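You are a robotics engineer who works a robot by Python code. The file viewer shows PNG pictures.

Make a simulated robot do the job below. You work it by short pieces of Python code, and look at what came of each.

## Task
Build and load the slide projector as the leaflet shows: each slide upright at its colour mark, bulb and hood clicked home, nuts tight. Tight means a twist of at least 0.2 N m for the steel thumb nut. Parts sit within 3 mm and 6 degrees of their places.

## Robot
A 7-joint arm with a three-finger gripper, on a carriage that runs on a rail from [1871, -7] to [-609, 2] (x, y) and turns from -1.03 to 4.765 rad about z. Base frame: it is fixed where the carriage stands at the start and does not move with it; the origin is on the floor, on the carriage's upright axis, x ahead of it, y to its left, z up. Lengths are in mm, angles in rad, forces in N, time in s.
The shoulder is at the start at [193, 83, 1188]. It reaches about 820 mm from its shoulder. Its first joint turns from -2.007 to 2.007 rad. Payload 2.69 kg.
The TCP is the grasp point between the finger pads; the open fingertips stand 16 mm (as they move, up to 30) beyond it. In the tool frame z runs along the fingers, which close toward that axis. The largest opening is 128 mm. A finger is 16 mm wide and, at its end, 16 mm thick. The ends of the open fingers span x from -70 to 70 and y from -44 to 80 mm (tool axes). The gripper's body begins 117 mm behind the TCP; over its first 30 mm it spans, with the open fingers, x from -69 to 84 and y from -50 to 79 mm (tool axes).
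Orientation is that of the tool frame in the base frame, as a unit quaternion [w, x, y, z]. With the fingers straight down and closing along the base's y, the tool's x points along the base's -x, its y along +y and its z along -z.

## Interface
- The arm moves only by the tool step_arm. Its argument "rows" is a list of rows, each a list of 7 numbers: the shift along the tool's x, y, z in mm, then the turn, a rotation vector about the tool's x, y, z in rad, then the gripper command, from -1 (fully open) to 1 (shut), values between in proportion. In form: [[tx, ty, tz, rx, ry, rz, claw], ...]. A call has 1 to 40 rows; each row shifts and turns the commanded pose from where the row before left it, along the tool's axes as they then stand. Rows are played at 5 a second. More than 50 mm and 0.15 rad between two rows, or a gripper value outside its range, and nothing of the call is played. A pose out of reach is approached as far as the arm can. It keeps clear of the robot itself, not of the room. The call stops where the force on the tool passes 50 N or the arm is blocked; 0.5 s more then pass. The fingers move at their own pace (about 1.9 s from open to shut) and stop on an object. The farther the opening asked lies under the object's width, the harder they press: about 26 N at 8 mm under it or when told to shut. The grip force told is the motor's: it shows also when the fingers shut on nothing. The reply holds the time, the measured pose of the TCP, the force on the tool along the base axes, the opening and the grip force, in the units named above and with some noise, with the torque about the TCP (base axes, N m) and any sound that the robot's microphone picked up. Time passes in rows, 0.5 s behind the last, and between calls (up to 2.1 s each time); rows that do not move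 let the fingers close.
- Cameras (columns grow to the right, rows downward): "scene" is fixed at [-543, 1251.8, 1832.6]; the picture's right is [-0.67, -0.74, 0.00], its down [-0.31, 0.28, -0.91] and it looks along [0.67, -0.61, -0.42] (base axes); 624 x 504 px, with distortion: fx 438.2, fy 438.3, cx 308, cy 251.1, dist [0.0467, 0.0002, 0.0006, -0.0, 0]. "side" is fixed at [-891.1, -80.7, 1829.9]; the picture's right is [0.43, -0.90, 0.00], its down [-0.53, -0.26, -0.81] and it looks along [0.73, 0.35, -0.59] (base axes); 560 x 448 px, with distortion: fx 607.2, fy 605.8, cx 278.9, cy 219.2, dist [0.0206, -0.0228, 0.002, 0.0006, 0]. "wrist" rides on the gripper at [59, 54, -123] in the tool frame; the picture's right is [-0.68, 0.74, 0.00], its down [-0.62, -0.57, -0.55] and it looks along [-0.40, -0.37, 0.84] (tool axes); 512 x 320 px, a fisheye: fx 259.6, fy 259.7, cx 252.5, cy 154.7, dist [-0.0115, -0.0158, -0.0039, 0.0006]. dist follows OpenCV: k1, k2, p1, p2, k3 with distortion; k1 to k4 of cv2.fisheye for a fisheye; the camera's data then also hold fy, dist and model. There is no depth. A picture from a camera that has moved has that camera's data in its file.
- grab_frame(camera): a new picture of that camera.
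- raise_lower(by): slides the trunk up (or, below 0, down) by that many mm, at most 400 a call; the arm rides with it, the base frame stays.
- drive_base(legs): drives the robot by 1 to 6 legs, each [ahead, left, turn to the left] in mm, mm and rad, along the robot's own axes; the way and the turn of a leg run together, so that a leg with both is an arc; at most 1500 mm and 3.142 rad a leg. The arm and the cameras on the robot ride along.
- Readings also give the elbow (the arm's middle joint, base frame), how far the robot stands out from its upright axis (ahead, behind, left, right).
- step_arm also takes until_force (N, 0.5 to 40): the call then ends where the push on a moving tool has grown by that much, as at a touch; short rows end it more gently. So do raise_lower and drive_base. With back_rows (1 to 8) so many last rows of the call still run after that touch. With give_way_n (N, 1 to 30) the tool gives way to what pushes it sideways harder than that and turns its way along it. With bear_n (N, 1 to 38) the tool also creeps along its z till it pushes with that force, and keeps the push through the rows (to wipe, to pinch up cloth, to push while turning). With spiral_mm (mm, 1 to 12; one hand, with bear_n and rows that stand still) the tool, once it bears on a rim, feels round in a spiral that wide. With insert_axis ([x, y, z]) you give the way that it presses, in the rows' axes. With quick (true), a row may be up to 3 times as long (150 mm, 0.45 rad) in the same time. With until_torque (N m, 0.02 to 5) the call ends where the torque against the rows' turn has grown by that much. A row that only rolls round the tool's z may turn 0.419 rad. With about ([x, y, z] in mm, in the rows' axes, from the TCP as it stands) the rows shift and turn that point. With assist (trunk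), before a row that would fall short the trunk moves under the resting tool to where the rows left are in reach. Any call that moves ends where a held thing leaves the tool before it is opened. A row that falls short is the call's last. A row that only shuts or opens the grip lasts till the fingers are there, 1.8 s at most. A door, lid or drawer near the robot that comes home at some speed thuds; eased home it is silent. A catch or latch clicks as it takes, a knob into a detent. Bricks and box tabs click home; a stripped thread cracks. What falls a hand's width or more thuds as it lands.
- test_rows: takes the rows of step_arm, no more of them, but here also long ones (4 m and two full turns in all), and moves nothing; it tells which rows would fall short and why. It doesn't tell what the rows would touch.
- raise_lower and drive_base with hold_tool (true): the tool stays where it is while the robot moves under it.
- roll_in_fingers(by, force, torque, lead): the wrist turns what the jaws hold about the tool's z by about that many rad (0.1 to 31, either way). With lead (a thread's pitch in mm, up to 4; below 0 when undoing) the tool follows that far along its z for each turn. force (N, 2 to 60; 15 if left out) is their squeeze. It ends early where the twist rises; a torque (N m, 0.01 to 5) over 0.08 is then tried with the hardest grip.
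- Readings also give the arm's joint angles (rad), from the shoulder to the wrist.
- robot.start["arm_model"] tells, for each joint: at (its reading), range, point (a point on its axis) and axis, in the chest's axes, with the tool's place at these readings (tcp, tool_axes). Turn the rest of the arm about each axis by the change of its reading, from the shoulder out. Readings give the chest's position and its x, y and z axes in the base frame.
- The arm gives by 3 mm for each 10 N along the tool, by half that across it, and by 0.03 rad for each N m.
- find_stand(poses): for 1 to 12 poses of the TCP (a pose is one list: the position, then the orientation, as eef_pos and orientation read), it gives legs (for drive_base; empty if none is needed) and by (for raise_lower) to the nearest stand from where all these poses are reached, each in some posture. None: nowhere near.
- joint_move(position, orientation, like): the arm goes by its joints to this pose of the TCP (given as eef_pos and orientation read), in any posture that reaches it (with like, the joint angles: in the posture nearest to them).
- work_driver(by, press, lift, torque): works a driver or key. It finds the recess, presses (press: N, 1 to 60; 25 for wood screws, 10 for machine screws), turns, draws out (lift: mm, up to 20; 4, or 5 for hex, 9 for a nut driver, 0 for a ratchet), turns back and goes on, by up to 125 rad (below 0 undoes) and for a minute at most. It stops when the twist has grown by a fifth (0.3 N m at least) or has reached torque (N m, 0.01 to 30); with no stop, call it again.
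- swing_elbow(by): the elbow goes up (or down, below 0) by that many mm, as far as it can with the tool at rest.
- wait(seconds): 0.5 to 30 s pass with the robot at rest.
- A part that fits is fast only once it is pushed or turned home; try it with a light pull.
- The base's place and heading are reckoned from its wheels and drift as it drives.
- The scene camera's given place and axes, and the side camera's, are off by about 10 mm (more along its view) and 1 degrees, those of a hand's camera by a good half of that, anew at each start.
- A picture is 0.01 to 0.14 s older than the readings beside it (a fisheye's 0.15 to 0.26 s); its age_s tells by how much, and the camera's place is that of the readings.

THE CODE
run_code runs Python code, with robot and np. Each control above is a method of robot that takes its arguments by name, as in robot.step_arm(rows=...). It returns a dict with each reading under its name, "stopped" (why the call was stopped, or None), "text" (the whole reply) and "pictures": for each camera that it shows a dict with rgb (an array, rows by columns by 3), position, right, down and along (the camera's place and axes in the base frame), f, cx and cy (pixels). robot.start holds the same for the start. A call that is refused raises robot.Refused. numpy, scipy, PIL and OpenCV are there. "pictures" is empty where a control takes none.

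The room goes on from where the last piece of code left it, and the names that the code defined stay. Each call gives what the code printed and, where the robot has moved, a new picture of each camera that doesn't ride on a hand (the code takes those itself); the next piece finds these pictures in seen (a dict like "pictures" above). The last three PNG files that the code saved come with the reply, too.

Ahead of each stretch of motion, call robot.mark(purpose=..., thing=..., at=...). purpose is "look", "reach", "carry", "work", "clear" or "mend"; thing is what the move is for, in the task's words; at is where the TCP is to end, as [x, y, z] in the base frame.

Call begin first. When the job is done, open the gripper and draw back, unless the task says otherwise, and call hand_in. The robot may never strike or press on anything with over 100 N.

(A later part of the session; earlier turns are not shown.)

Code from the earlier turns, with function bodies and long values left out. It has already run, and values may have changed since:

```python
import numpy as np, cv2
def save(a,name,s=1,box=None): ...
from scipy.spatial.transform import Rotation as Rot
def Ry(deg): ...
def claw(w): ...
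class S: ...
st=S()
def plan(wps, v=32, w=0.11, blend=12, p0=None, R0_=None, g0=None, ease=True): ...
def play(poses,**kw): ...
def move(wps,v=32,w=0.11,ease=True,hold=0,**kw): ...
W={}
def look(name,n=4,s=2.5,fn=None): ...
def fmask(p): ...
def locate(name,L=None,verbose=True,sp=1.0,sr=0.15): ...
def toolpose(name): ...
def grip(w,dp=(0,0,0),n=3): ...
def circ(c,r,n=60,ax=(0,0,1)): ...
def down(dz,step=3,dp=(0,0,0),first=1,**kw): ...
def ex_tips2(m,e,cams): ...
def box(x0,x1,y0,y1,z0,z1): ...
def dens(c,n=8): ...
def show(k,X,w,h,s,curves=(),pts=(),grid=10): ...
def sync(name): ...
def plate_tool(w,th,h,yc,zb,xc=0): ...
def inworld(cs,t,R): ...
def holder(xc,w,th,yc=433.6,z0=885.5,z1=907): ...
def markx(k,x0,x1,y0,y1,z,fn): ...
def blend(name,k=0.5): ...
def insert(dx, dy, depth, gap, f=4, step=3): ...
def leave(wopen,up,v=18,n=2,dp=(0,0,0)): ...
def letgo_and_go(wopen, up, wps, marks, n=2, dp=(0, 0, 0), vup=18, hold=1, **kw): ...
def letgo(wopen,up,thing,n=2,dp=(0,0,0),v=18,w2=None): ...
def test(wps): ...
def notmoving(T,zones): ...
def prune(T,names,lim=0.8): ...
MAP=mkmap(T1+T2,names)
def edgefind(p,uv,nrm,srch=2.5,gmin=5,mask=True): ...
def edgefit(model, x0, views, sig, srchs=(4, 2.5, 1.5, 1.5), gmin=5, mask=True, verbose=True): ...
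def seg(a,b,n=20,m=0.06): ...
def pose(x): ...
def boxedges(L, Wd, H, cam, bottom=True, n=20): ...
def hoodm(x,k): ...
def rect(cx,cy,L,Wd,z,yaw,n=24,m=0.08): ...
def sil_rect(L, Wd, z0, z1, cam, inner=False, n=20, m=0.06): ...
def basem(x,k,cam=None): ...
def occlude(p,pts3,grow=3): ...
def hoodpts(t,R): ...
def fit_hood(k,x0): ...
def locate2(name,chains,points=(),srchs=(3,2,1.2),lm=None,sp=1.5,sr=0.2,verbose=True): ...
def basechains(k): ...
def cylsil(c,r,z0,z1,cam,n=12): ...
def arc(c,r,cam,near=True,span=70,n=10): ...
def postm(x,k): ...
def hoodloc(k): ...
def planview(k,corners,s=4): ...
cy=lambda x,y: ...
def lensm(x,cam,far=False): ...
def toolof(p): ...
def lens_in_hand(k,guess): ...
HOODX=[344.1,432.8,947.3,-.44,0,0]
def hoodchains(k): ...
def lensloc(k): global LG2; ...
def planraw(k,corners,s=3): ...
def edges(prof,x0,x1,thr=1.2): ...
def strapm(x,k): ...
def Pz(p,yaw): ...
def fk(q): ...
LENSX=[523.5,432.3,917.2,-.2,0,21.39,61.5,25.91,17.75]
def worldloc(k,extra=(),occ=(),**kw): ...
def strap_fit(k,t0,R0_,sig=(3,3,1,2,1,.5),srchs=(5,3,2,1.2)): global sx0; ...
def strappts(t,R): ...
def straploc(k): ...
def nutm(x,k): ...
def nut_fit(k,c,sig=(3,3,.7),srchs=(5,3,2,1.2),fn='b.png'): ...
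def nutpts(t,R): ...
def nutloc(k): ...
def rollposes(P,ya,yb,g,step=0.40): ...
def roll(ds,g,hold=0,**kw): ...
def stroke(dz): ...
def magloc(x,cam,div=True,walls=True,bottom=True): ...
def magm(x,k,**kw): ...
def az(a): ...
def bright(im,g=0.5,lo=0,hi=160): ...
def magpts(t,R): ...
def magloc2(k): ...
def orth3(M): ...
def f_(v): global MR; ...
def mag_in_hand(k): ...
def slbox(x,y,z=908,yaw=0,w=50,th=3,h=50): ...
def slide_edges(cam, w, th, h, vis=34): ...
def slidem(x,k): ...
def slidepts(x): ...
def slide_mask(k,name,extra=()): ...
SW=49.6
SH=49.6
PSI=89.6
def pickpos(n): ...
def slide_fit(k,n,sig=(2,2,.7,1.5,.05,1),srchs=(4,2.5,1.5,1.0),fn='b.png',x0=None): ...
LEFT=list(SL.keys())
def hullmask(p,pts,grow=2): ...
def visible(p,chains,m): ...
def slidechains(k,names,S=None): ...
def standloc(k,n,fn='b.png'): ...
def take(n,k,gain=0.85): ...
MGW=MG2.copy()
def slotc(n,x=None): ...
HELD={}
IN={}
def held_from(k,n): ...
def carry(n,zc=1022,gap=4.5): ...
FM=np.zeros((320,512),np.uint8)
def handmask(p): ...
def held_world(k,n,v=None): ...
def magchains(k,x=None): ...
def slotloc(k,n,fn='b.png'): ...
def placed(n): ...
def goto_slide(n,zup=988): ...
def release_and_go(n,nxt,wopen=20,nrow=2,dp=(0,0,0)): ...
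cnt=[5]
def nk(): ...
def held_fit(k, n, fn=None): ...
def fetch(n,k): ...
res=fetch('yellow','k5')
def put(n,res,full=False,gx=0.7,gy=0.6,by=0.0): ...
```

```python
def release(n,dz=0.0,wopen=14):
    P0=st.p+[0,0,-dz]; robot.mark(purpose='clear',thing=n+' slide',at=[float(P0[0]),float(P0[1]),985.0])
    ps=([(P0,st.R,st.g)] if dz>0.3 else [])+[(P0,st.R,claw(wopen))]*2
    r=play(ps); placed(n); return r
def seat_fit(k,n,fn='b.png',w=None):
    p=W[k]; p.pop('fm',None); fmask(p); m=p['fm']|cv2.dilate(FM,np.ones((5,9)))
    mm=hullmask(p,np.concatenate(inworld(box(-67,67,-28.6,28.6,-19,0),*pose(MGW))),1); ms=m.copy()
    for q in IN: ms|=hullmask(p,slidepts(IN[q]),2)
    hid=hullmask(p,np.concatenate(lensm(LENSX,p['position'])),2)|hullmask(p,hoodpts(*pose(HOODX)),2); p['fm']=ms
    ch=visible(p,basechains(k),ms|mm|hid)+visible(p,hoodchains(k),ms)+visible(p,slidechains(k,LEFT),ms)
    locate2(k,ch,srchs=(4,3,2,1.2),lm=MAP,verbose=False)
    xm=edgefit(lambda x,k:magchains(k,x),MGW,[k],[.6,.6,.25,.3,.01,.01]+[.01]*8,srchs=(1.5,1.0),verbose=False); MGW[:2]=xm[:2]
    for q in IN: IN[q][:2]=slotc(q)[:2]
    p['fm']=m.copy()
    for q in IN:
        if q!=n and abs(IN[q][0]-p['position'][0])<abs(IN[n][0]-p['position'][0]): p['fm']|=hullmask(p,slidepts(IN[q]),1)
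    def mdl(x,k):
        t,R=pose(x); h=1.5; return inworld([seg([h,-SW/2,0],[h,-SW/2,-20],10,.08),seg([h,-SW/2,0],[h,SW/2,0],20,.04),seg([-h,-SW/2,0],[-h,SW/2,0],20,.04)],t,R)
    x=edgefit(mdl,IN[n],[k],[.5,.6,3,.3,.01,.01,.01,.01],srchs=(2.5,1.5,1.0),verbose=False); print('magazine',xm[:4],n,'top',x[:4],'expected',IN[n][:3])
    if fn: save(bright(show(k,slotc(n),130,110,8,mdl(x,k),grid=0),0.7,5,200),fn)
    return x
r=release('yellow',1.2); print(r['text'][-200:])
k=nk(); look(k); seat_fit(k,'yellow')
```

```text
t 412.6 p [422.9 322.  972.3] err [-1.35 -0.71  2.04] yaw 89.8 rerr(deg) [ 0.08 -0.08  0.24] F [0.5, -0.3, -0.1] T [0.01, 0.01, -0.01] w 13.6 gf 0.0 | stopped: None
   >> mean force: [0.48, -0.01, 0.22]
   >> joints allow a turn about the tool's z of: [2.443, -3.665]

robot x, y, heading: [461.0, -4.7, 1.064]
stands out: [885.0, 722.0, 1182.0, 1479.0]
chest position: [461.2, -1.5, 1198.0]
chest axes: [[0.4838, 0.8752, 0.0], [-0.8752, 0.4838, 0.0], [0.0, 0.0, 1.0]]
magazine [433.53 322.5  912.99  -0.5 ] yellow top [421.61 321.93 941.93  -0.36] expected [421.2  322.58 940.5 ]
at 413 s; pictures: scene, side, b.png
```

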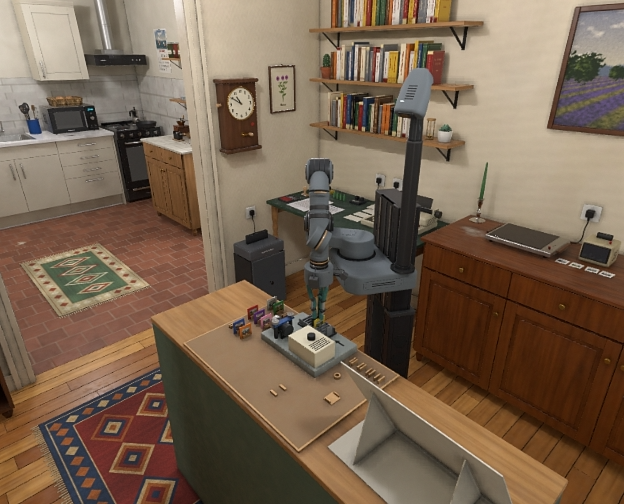

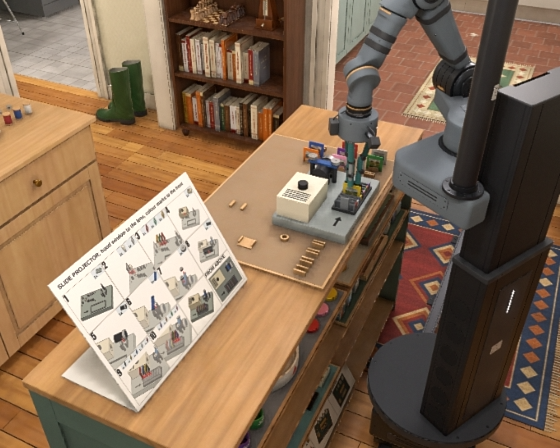

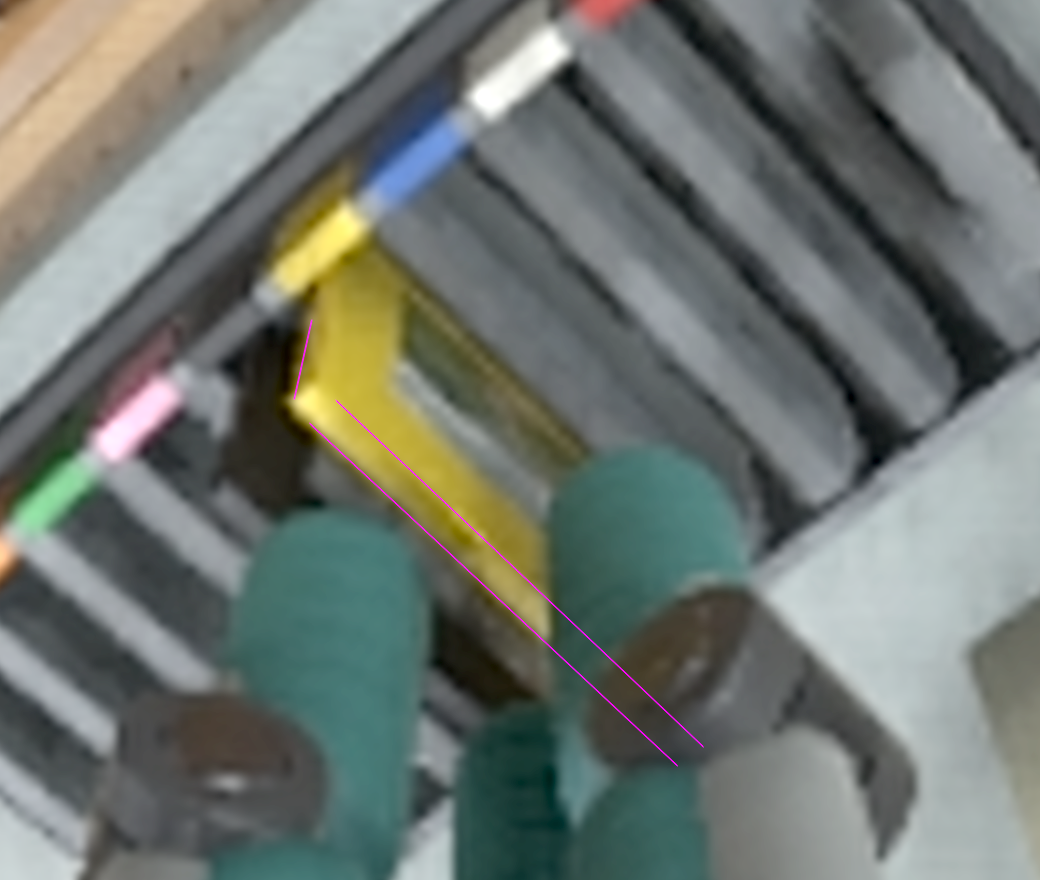

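```python
def take(n,k):
    t,R=toolpose(k); P1=pickpos(n)+[0,0,0.6]-0.5*(t-st.p)
    return play(plan([(P1,Ry(PSI),claw(22),10)])+[(P1,Ry(PSI),claw(0))]*3)
def fetch(n):
    r=move(goto_slide(n),v=34,hold=2)
    if r['stopped']: return None
    k=nk(); look(k); t,R=standloc(k,n,fn=None); e=pickpos(n)-t
    if np.abs(e[:2]).max()>3.5 or abs(e[2]+20)>4: save(W[k]['rgb'],'a.png',2.5); print('CHECK hover'); return None
    r=take(n,k)
    k2=nk(); look(k2); handmask(W[k2]); p=W[k2]; ch=slidechains(k2,LEFT); locate2(k2,ch,srchs=(4,3,2,1.2),lm=MAP); v=held_from(k2,n); print('held',v)
    if abs(r['grip_width']-9.3)>0.6 or not 15<v[2]<21.0 or abs(v[0])>3: save(p['rgb'],'a.png',2.5); print('CHECK'); return None
    LEFT.remove(n); r=carry(n); k3=nk(); look(k3,fn='a.png'); d,xm=slotloc(k3,n); hx=held_fit(k3,n); return k3,d,xm,hx
st.p=st.p+[0,0,0.7]
res=fetch('blue')
```

```text
t 416.1 p [654.8 518.8 945.3] err [-0.87  1.12  0.8 ] yaw 89.8 rerr(deg) [ 0.24 -0.08  0.24] F [-0.8, -0.1, 0.1] T [-0.01, 0.0, 0.01] w 25.7 gf 0.0 | stopped: None
   >> mean force: [-0.22, 0.26, 0.34]
   >> joints allow a turn about the tool's z of: [3.316, -2.618]
locate2 k10 135 3 med 0.12 d [ 1.18 -2.29 -0.83 -0.1   0.17 -0.02] sd [0.16 0.2  0.31 0.15 0.16 0.07] 
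   TCP [656.1  518.85 943.82] -cmd [ 0.44  1.17 -0.68] rot-cmd [0.16 0.01 0.26]
slide blue top in tool [ 1.26  3.6  37.12] to go [ -0.44  -1.17 -19.32]
t 418.8 p [654.4 517.3 926.4] err [-1.05  0.21  0.96] yaw 89.9 rerr(deg) [0.08 0.08 0.32] F [-1.0, 0.2, 0.1] T [-0.02, 0.05, 0.02] w 9.3 gf 26.2 | stopped: None
   >> mean force: [-1.38, 0.16, -0.3]
   >> joints allow a turn about the tool's z of: [3.142, -2.618]
locate2 k11 111 3 med 0.17 d [ 0.48 -1.07 -0.55  0.07  0.21 -0.02] sd [0.13 0.16 0.29 0.16 0.15 0.08] 
   TCP [656.56 517.1  924.76] -cmd [ 1.11  0.01 -0.68] rot-cmd [0.13 0.18 0.21]
held [-0.55  3.17 18.07]
t 423.3 p [410.3 321.5 986.4] err [-1.59 -0.6   1.23] yaw 89.8 rerr(deg) [ 0.08 -0.08  0.24] F [0.3, -0.6, 0.0] T [0.0, 0.02, 0.02] w 9.3 gf 25.8 | stopped: None
   >> mean force: [-0.12, -0.02, -0.11]
   >> joints allow a turn about the tool's z of: [2.443, -3.665]
locate2 k12 235 95 med 0.17 d [-0.55 -1.55  1.14  0.03  0.07  0.16] sd [0.1  0.11 0.13 0.03 0.02 0.02] 
   TCP [411.92 322.03 984.98] -cmd [ 0.03 -0.07 -0.19] rot-cmd [ 0.1 -0.1  0.4]
fit [433.47 322.53 912.95  -0.45   0.     0.   134.03  57.27  25.82   2.91  12.47   4.18   1.06   0.14] n 66 med 0.09 
  sd [0.13 0.26 0.22 0.23 0.01 0.01 0.01 0.01 0.01 0.01 0.01 0.01 0.01 0.01]
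slide bottom [408.86 322.69 917.31] to slot top [-0.19  0.03 -4.35] yaw err -0.45 lean [ 0.1 -0.1]
in hand [-0.43  3.13 17.84  0.11  0.17] prior [-0.55  3.17 18.07]
at 423 s; pictures: scene, side, a.png, b.png
```

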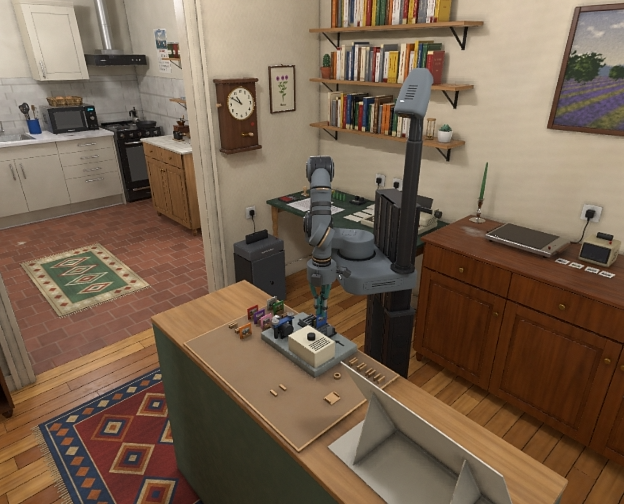

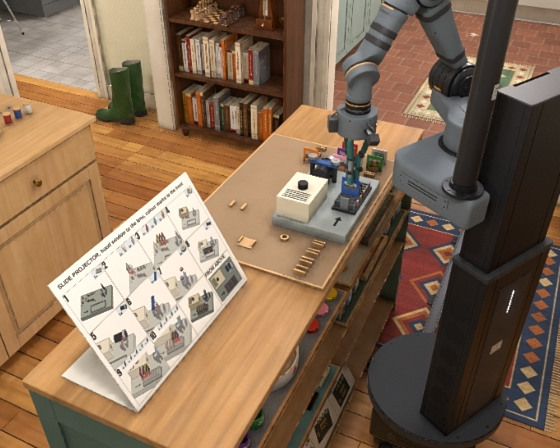

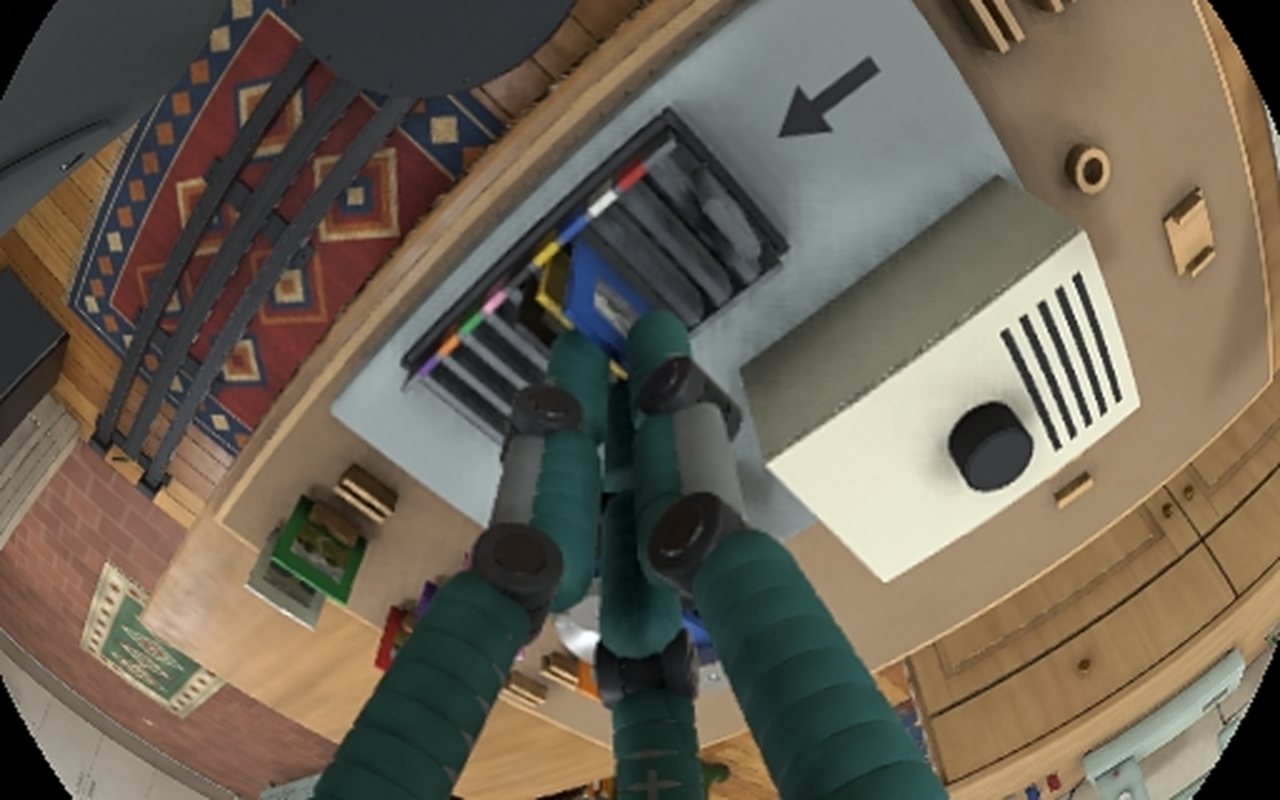

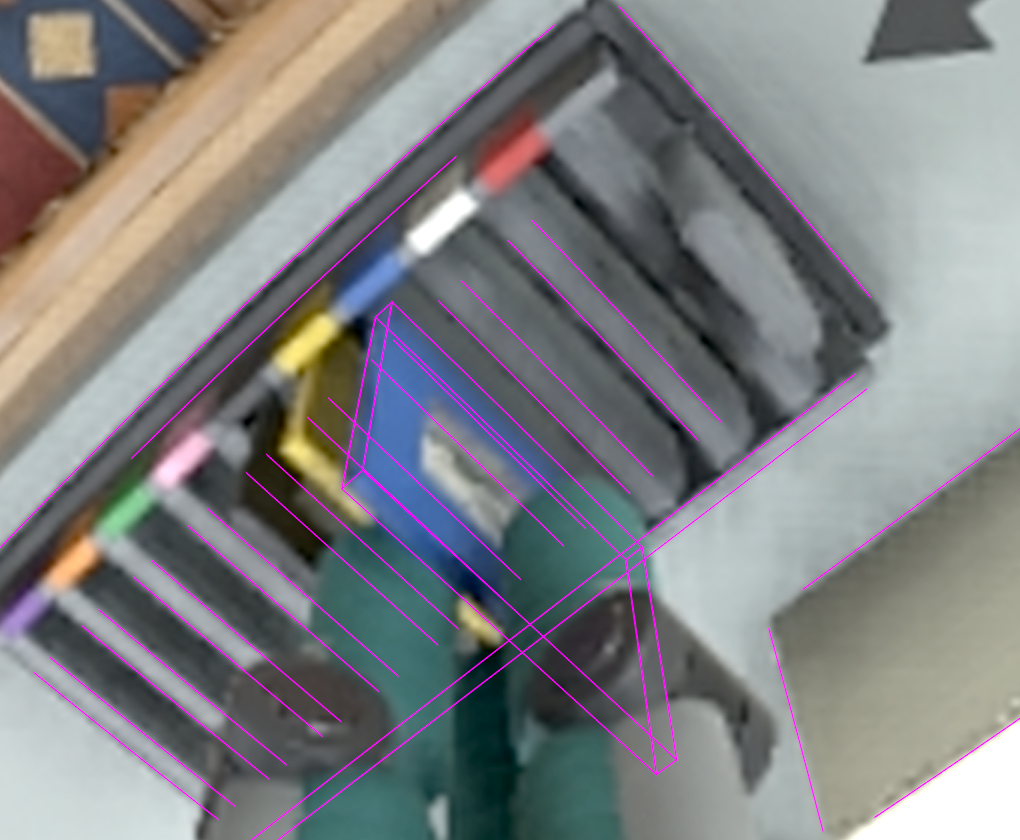

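```python
def put(n,res,full=False):
    k,d,xm,hx=res; t,R=toolpose(k); gap=-d[2]; rel=t-st.p
    depth=gap+22.0+0.6 if full else t[2]-(940.5+30.2+0.6)
    sh=d[:2]+0.6*rel[:2]; print('shift',sh)
    P0=st.p+[sh[0],sh[1],0]; ds=[0.15*gap,0.55*gap,gap+0.5]; q=ds[-1]; m=int(np.ceil((depth-q)/3.2)); ds+=list(np.linspace(q,depth,m+1)[1:])
    r=play([(P0+[0,0,-e],st.R,st.g) for e in ds],until_force=3)
    k2=nk(); look(k2,fn='a.png'); d2,xm=slotloc(k2,n); t,R=toolpose(k2); print('tips',t[2]-30.2,'in slot by',d2[2])
    if r['stopped']: st.p=t.copy(); st.R=Ry(PSI)
    if d2[2]>(20.5 if full else 5.5):
        r=release(n,0,20 if full else 14); k=nk(); look(k); return seat_fit(k,n,fn='c.png')
    print('NOT RELEASED')
out=put('blue',res)
```

```text
shift [-0.17 -0.01]
t 424.9 p [412.4 321.  972.3] err [ 0.68 -1.09  0.81] yaw 89.8 rerr(deg) [0.08 0.08 0.24] F [0.0, 0.8, 0.0] T [0.02, -0.03, 0.01] w 9.3 gf 26.1 | stopped: None
   >> joints allow a turn about the tool's z of: [2.443, -3.665]
locate2 k13 241 97 med 0.17 d [ 0.22  0.14  1.98 -0.03  0.15  0.14] sd [0.1  0.1  0.12 0.03 0.02 0.02] 
   TCP [412.51 322.29 972.58] -cmd [0.79 0.2  1.09] rot-cmd [0.13 0.04 0.34]
fit [433.39 322.54 912.91  -0.46   0.     0.   134.03  57.27  25.82   2.91  12.47   4.18   1.06   0.14] n 57 med 0.08 
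  sd [0.14 0.26 0.21 0.24 0.01 0.01 0.01 0.01 0.01 0.01 0.01 0.01 0.01 0.01]
slide bottom [409.3  322.99 904.91] to slot top [-0.7  -0.25  8.  ] yaw err -0.40 lean [0.13 0.04]
tips 942.3769697896917 in slot by 7.9968241273032845
t 425.7 p [412.3 320.9 972.4] err [ 0.58 -1.19  0.91] yaw 89.8 rerr(deg) [ 0.08 -0.08  0.24] F [0.0, 0.1, 0.1] T [0.0, 0.03, 0.04] w 13.8 gf 0.1 | stopped: None
   >> mean force: [0.08, 0.14, -0.06]
   >> joints allow a turn about the tool's z of: [2.443, -3.665]
magazine [433.33 322.54 912.95  -0.42] blue top [408.08 323.53 939.71  -0.46] expected [408.53 322.71 940.5 ]
at 426 s; pictures: scene, side, a.png, b.png, c.png
```

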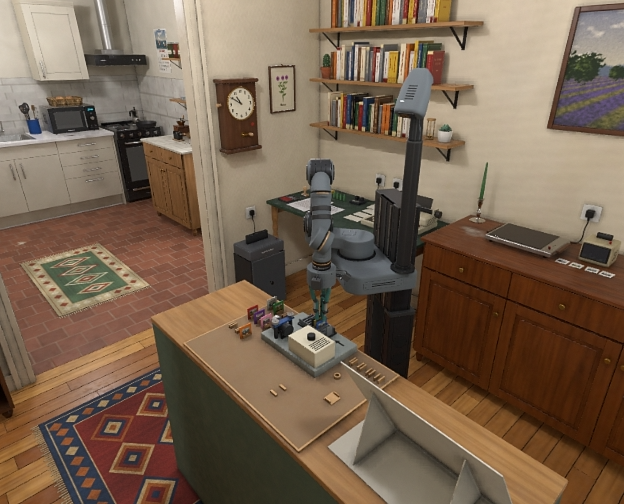

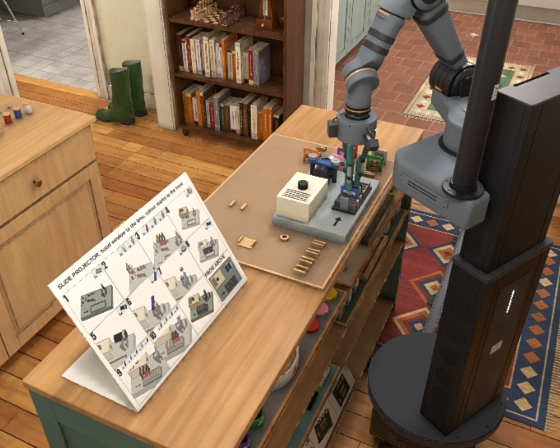

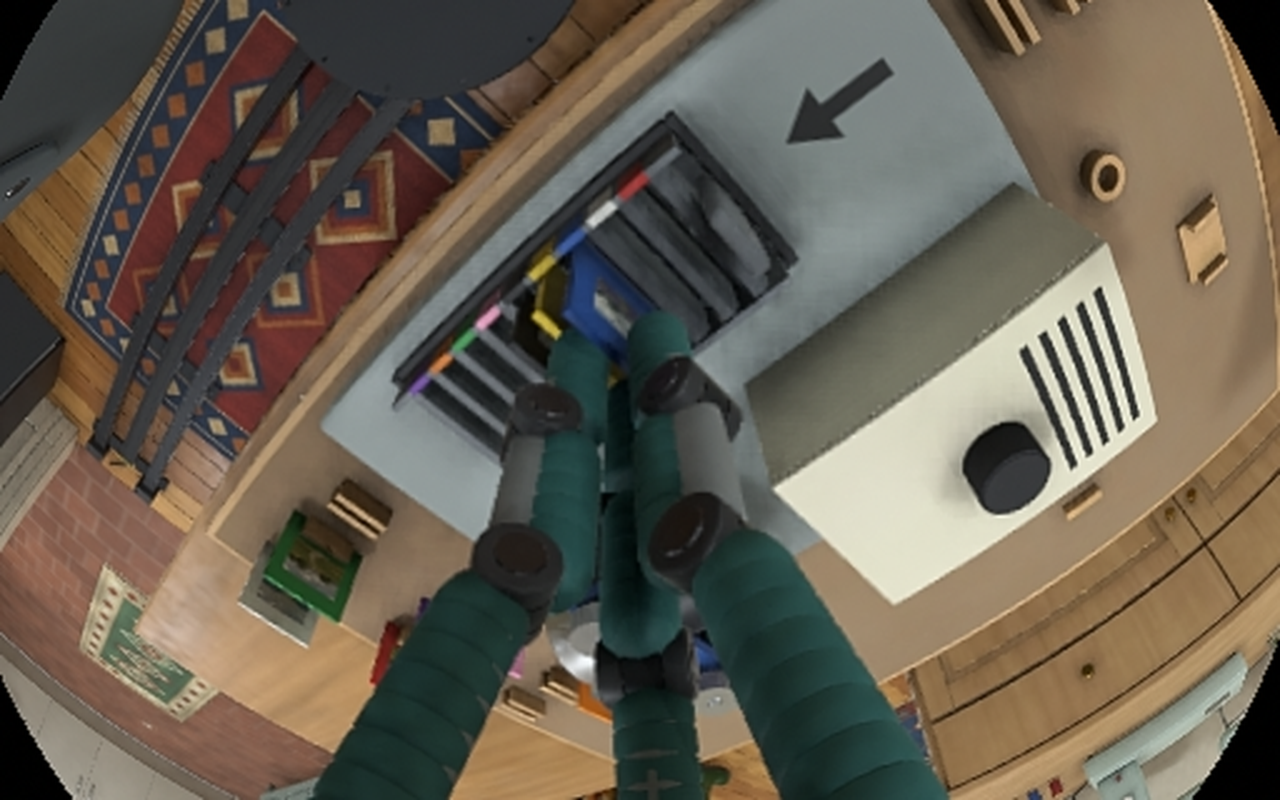

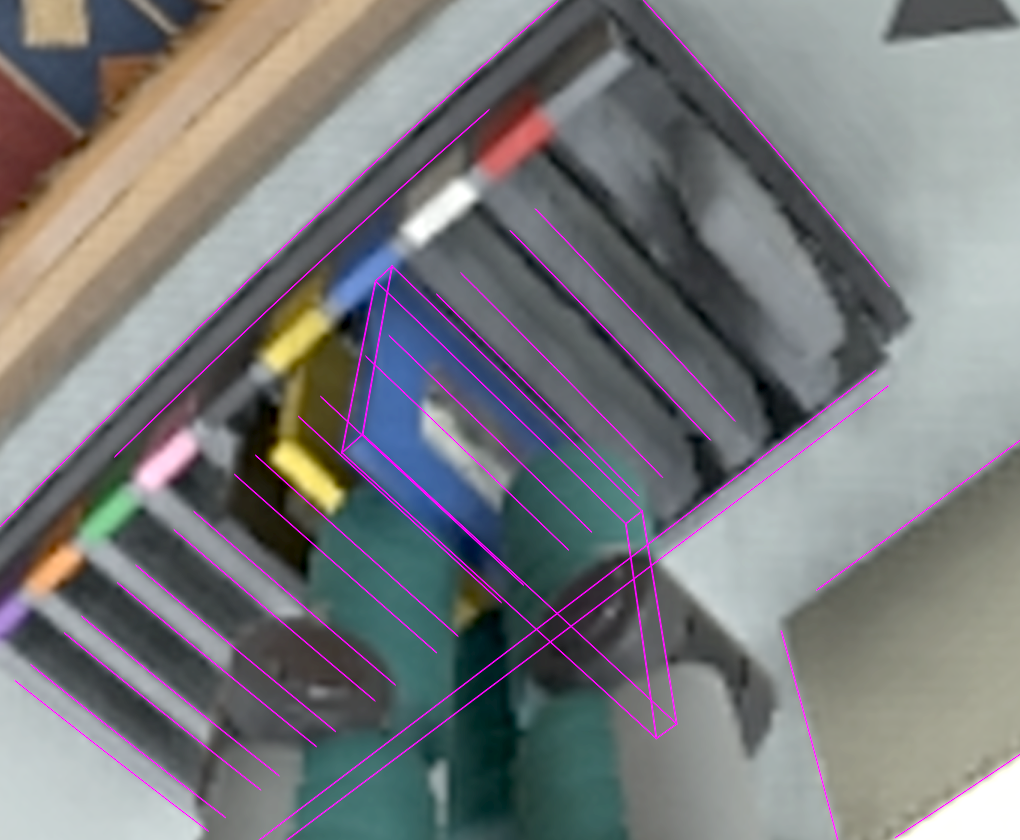

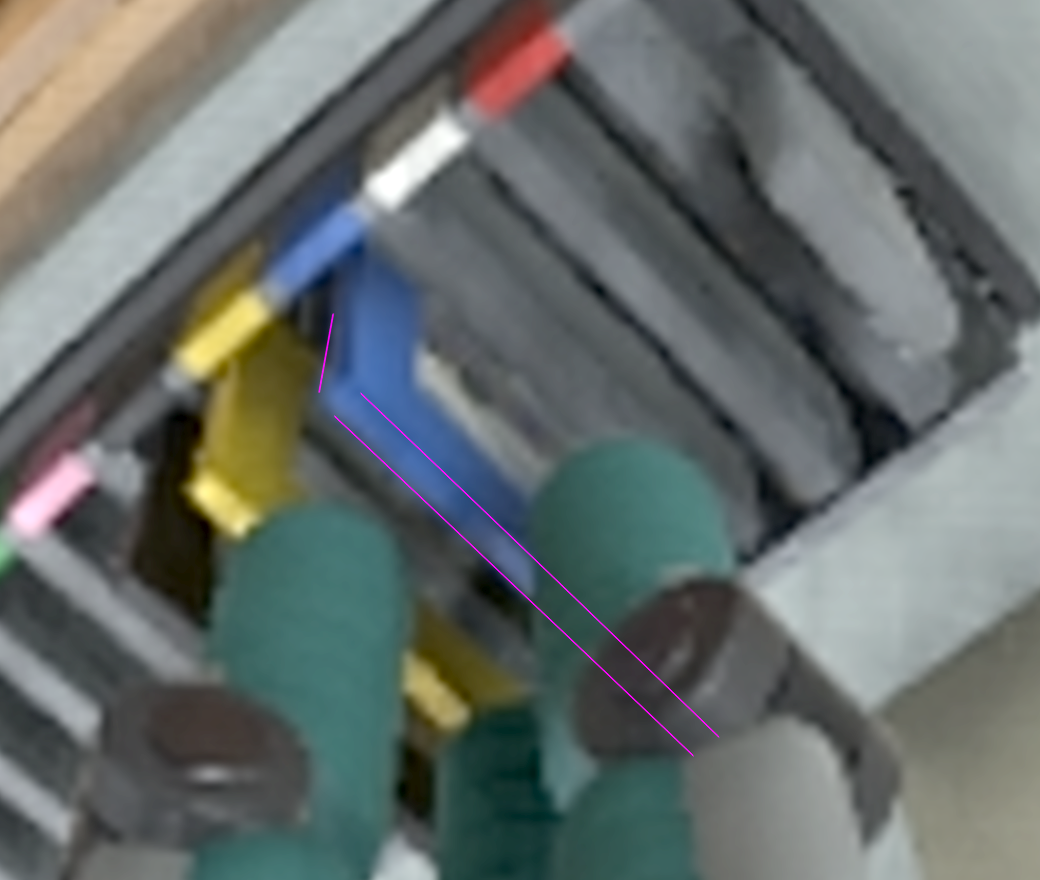

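```python
st.p=st.p+[0.4,0,0.3]
res=fetch('white')
```

```text
t 429.0 p [696.5 328.2 944.8] err [-0.64  1.02  0.3 ] yaw 90.0 rerr(deg) [0.41 0.24 0.4 ] F [-0.5, -0.1, -0.2] T [0.0, -0.01, 0.02] w 24.4 gf 0.1 | stopped: None
   >> mean force: [0.12, 0.34, 0.28]
   >> joints allow a turn about the tool's z of: [3.316, -2.618]
locate2 k15 141 60 med 0.12 d [ 0.15 -1.79  0.12 -0.08  0.13  0.02] sd [0.08 0.29 0.28 0.04 0.02 0.03] 
   TCP [697.6  327.75 942.1 ] -cmd [ 0.46  0.56 -2.4 ] rot-cmd [0.26 0.21 0.36]
slide white top in tool [ 0.7   3.5  35.41] to go [ -0.46  -0.56 -17.6 ]
t 431.4 p [695.7 327.8 925. ] err [-1.21  0.9  -1.3 ] yaw 90.0 rerr(deg) [0.24 0.08 0.4 ] F [0.8, 0.1, -0.1] T [0.0, -0.1, -0.01] w 9.3 gf 25.9 | stopped: None
   >> mean force: [1.49, 0.29, -0.54]
   >> joints allow a turn about the tool's z of: [3.316, -2.793]
locate2 k16 148 65 med 0.13 d [-0.48 -1.07 -0.58  0.02 -0.01 -0.07] sd [0.08 0.25 0.2  0.03 0.02 0.03] 
   TCP [696.41 328.02 923.91] -cmd [-0.5   1.11 -2.39] rot-cmd [0.22 0.04 0.31]
held [ 0.88  3.17 17.2 ]
t 435.6 p [398.7 324.  984.5] err [-0.54  0.34  0.2 ] yaw 89.9 rerr(deg) [0.24 0.24 0.32] F [0.3, 1.0, -0.3] T [-0.04, 0.0, -0.01] w 9.3 gf 25.4 | stopped: None
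   >> mean force: [-0.12, -0.16, 0.04]
   >> joints allow a turn about the tool's z of: [2.443, -3.665]
locate2 k17 208 86 med 0.15 d [ 0.03 -0.62  0.12  0.06 -0.02  0.16] sd [0.11 0.11 0.14 0.03 0.02 0.02] 
   TCP [399.22 324.58 983.73] -cmd [-0.02  0.92 -0.58] rot-cmd [0.24 0.19 0.39]
fit [433.09 322.56 912.98  -0.4    0.    -0.   134.03  57.27  25.82   2.91  12.47   4.18   1.06   0.14] n 52 med 0.10 
  sd [0.16 0.32 0.22 0.24 0.01 0.01 0.01 0.01 0.01 0.01 0.01 0.01 0.01 0.01]
slide bottom [395.83 323.98 916.93] to slot top [-0.01 -1.16 -3.95] yaw err -0.39 lean [0.23 0.19]
in hand [ 0.47  3.16 17.12 -0.22  0.2 ] prior [ 0.88  3.17 17.2 ]
at 436 s; pictures: scene, side, a.png, b.png
```

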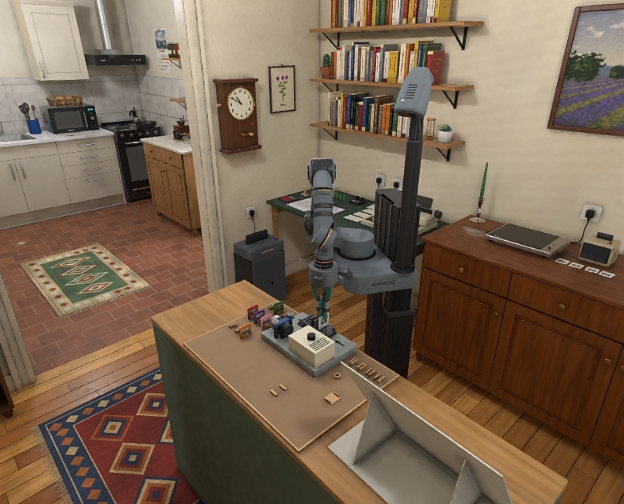

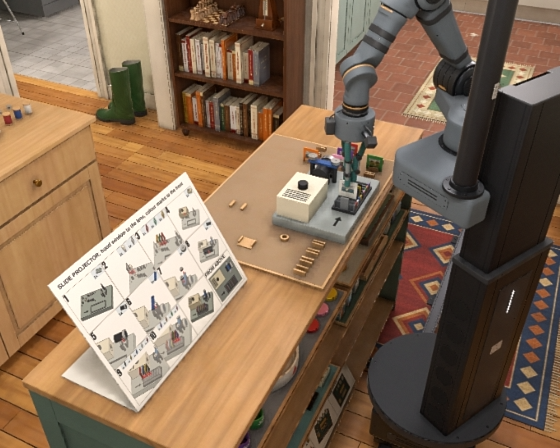

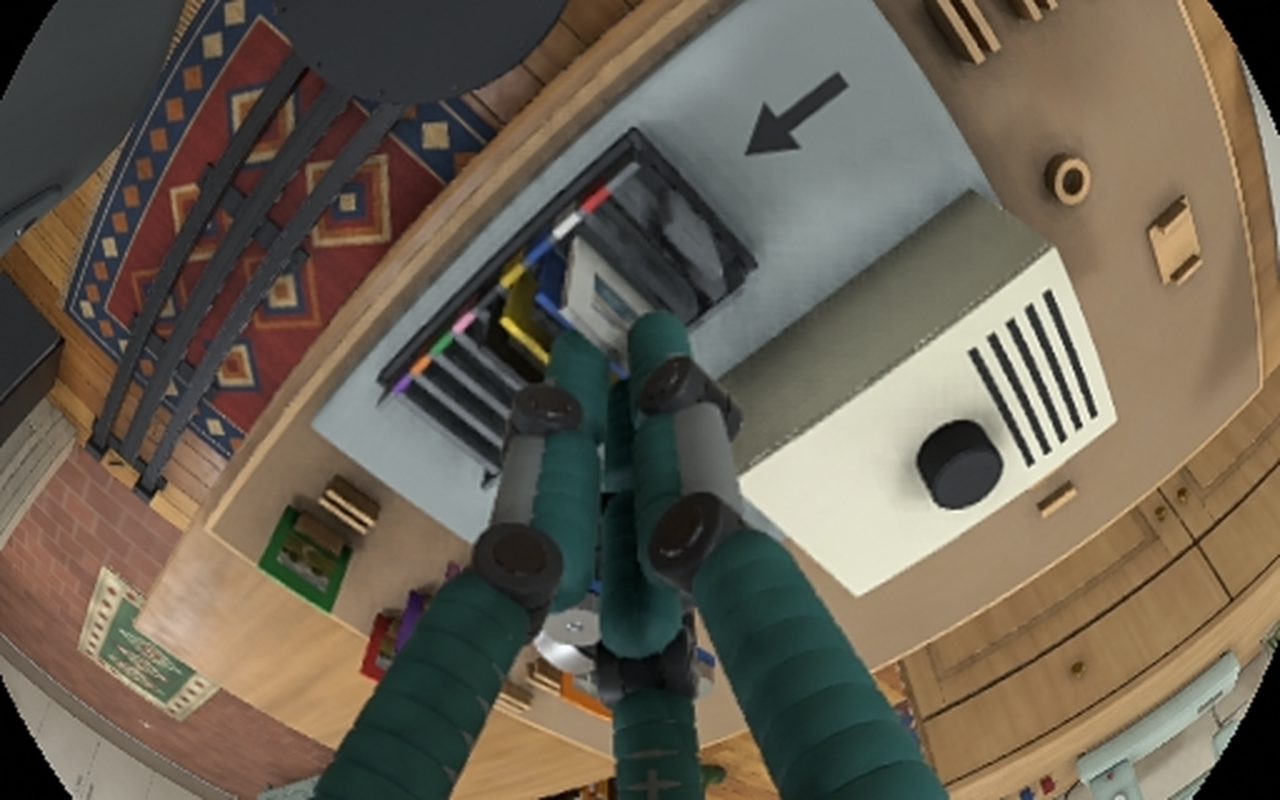

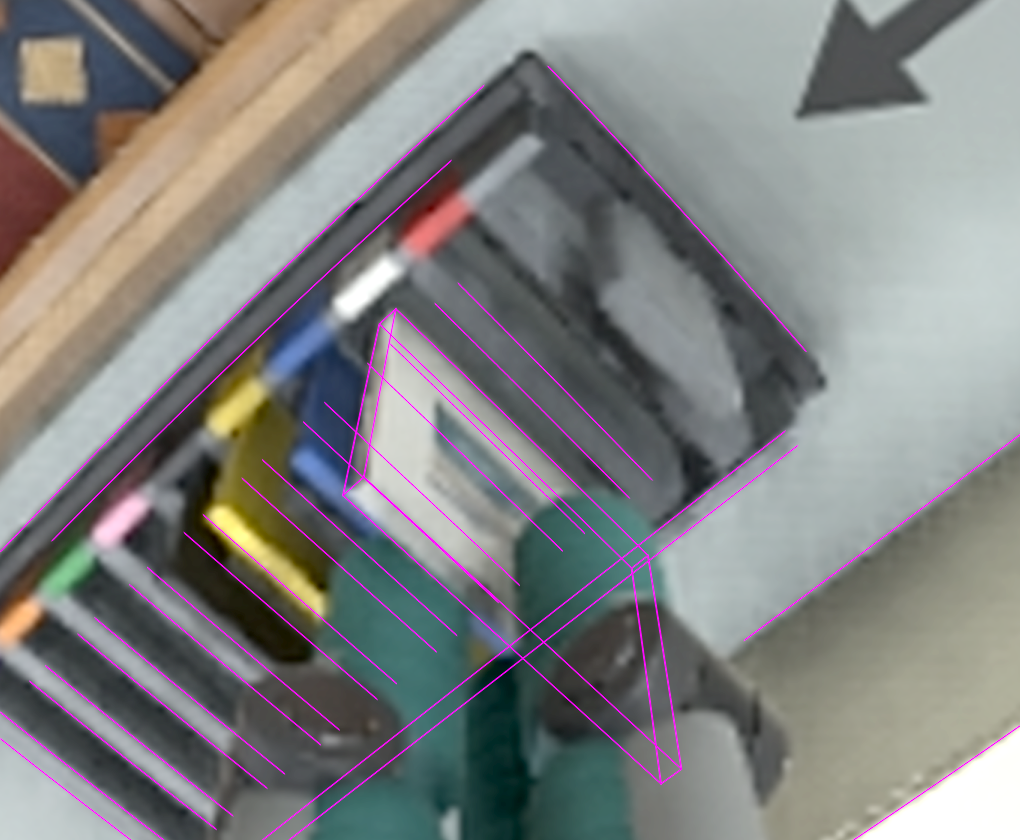

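```python
def upd(n,res,g=0.7):
    k,d,xm,hx=res; dx=g*(hx[0]+np.radians(hx[3])*SH-HELD[n][0]); HELD[n]=HELD[n]+[dx,0,0]; d=d-toolpose(k)[1]@np.array([dx,0,0]); print('to slot',d); return k,d,xm,hx
out=put('white',upd('white',res))
```

```text
to slot [-0.01 -1.58 -3.95]
shift [-0.02 -1.03]
t 437.2 p [398.4 322.5 971.8] err [-0.82 -0.13 -0.08] yaw 89.9 rerr(deg) [0.24 0.24 0.32] F [-0.9, -0.2, 0.3] T [-0.01, 0.04, -0.03] w 9.3 gf 25.6 | stopped: None
   >> joints allow a turn about the tool's z of: [2.443, -3.84]
locate2 k18 182 89 med 0.10 d [-0.77 -1.89  0.15  0.01 -0.06  0.12] sd [0.11 0.11 0.13 0.03 0.02 0.02] 
   TCP [399.24 322.73 970.87] -cmd [ 0.02  0.09 -1.01] rot-cmd [0.18 0.13 0.37]
fit [433.03 322.55 912.94  -0.39  -0.     0.   134.03  57.27  25.82   2.91  12.47   4.18   1.06   0.14] n 47 med 0.09 
  sd [0.21 0.3  0.23 0.25 0.01 0.01 0.01 0.01 0.01 0.01 0.01 0.01 0.01 0.01]
slide bottom [395.92 322.48 904.07] to slot top [-0.16  0.32  8.87] yaw err -0.36 lean [0.18 0.13]
tips 940.6654448898547 in slot by 8.868760272735358
t 438.0 p [397.9 322.5 971.8] err [-1.32 -0.13 -0.08] yaw 89.9 rerr(deg) [0.24 0.24 0.32] F [0.2, -0.3, 0.4] T [0.01, -0.01, -0.03] w 13.5 gf 0.0 | stopped: None
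   >> mean force: [0.19, 0.16, -0.1]
   >> joints allow a turn about the tool's z of: [2.443, -3.84]
magazine [432.97 322.57 912.95  -0.41] white top [396.1  322.34 942.69  -0.36] expected [395.69 322.83 940.5 ]
at 438 s; pictures: scene, side, a.png, b.png, c.png
```

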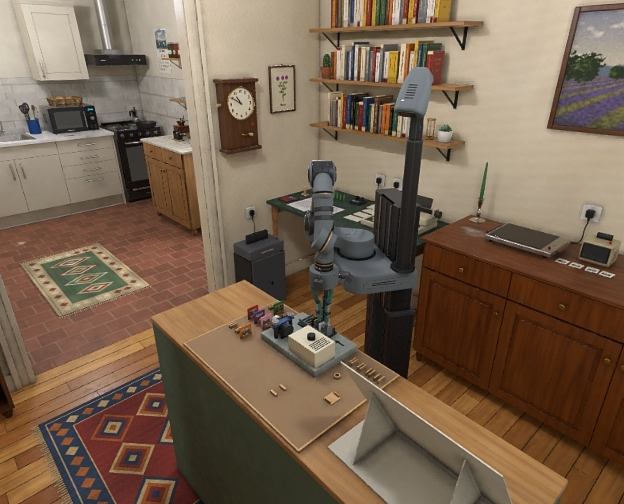

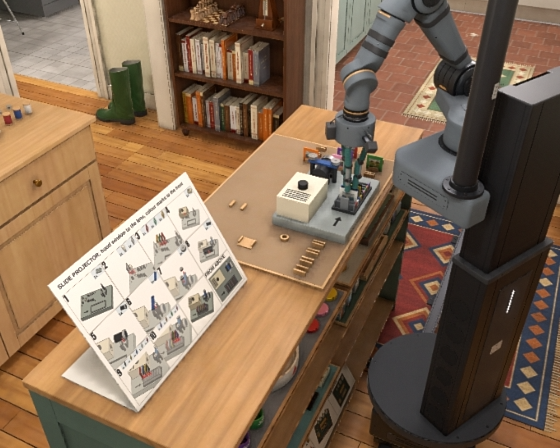

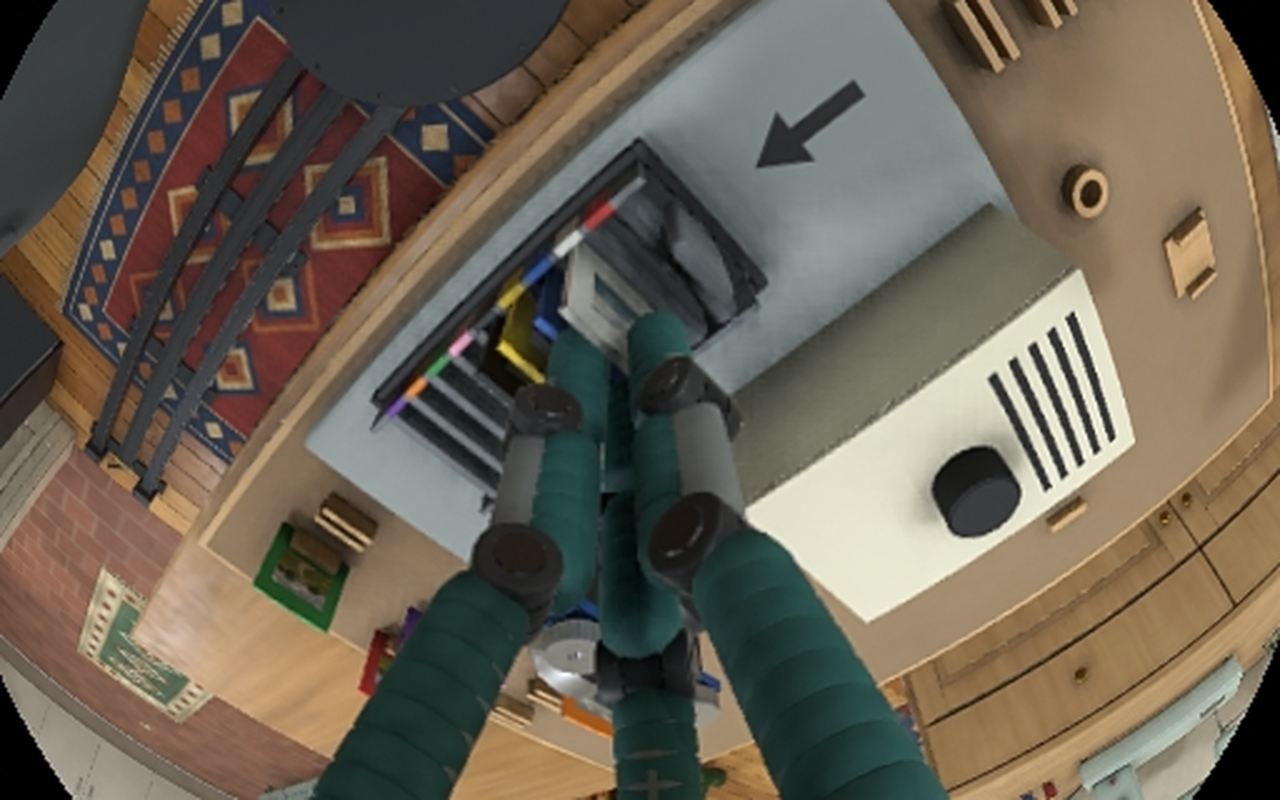

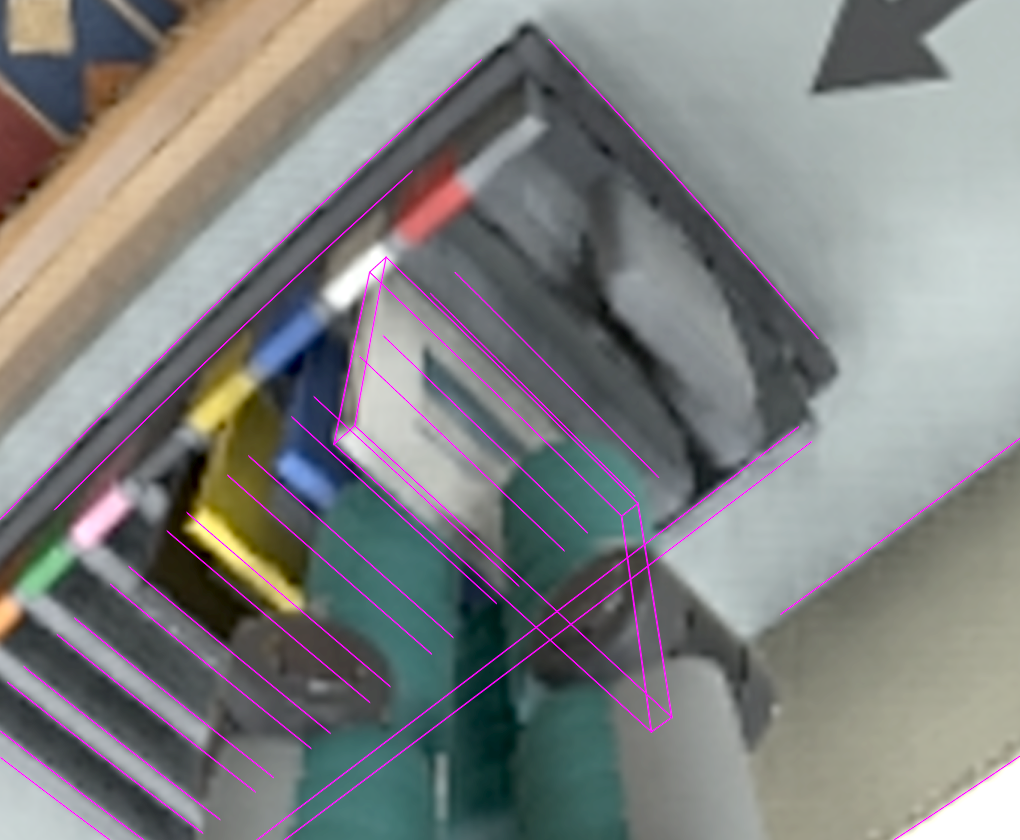

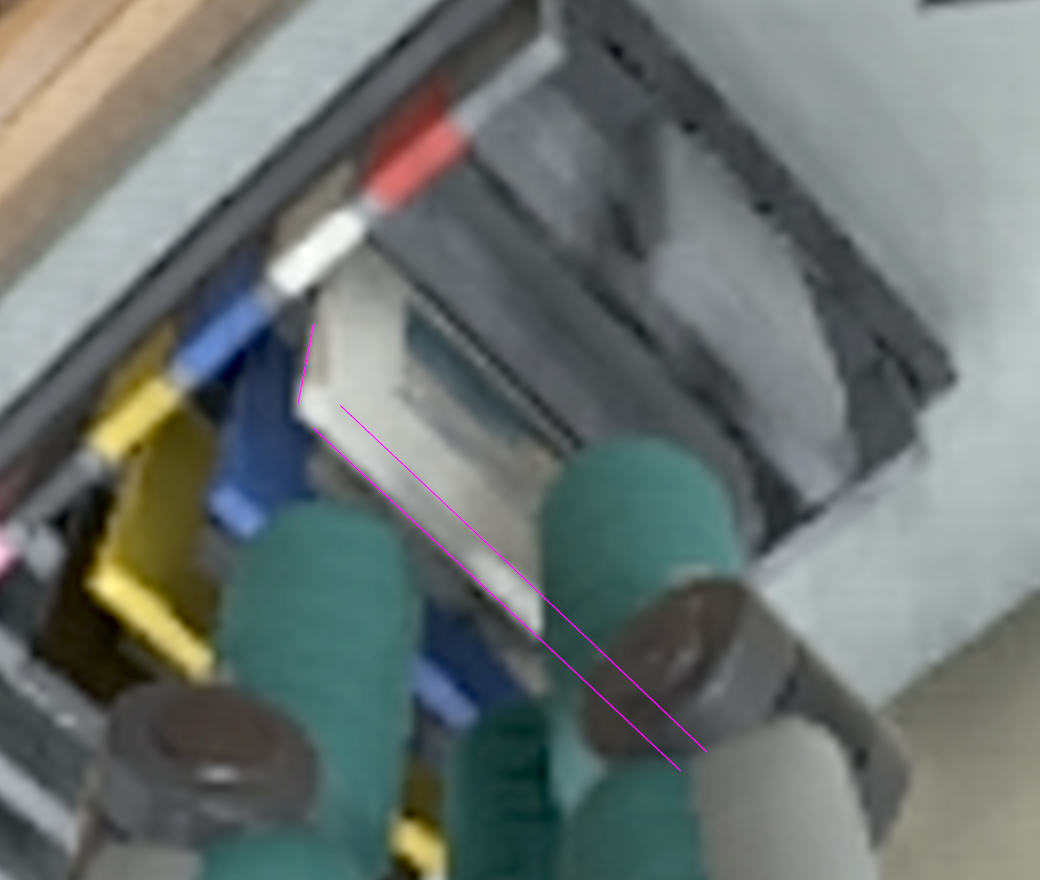

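```python
res=fetch('red')
```

```text
t 441.6 p [698.3 423.  944.3] err [ 0.5   0.72 -0.2 ] yaw 90.0 rerr(deg) [-0.24 -0.08  0.4 ] F [-0.1, 0.7, 0.7] T [-0.01, 0.0, 0.03] w 25.4 gf 0.1 | stopped: None
   >> mean force: [0.11, 0.27, 0.28]
   >> joints allow a turn about the tool's z of: [3.316, -2.618]
locate2 k20 116 19 med 0.12 d [ 0.43 -1.59  0.02 -0.05  0.07 -0.02] sd [0.08 0.19 0.3  0.06 0.05 0.06] 
   TCP [699.09 422.84 941.91] -cmd [ 1.29  0.55 -2.59] rot-cmd [-0.18 -0.03  0.38]
slide red top in tool [ 0.42  4.48 35.21] to go [ -1.29  -0.55 -17.41]
t 444.0 p [696.6 422.4 924.9] err [-0.56  0.39 -1.5 ] yaw 89.9 rerr(deg) [0.   0.   0.32] F [2.3, 1.0, -0.6] T [0.04, -0.12, -0.03] w 9.2 gf 25.9 | stopped: None
   >> mean force: [1.49, 0.36, -0.3]
   >> joints allow a turn about the tool's z of: [3.316, -2.618]
locate2 k21 99 17 med 0.13 d [ 0.11 -0.31  0.    0.04  0.1   0.02] sd [0.07 0.17 0.32 0.06 0.05 0.05] 
   TCP [697.31 423.01 923.5 ] -cmd [ 0.15  1.   -2.9 ] rot-cmd [0.18 0.07 0.34]
held [ 0.76  3.17 16.8 ]
t 448.3 p [385.1 323.  983.5] err [-1.3  -0.66 -0.4 ] yaw 90.1 rerr(deg) [0.16 0.16 0.48] F [-0.4, 0.2, -1.0] T [-0.02, 0.0, -0.01] w 9.2 gf 25.9 | stopped: None
   >> mean force: [-0.19, 0.03, -0.34]
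   >> joints allow a turn about the tool's z of: [2.443, -3.84]
locate2 k22 181 85 med 0.12 d [-0.74  0.37 -0.04 -0.05  0.11  0.15] sd [0.11 0.11 0.14 0.03 0.02 0.03] 
   TCP [385.76 323.92 982.19] -cmd [-0.64  0.26 -1.72] rot-cmd [0.14 0.2  0.41]
fit [432.77 322.69 912.98  -0.43  -0.     0.   134.03  57.27  25.82   2.91  12.47   4.18   1.06   0.14] n 46 med 0.06 
  sd [0.22 0.3  0.23 0.22 0.01 0.01 0.01 0.01 0.01 0.01 0.01 0.01 0.01 0.01]
slide bottom [382.36 323.32 915.79] to slot top [ 0.67 -0.26 -2.82] yaw err -0.44 lean [0.14 0.2 ]
in hand [ 0.95  3.13 16.61  0.27  0.13] prior [ 0.76  3.17 16.8 ]
at 448 s; pictures: scene, side, a.png, b.png
```

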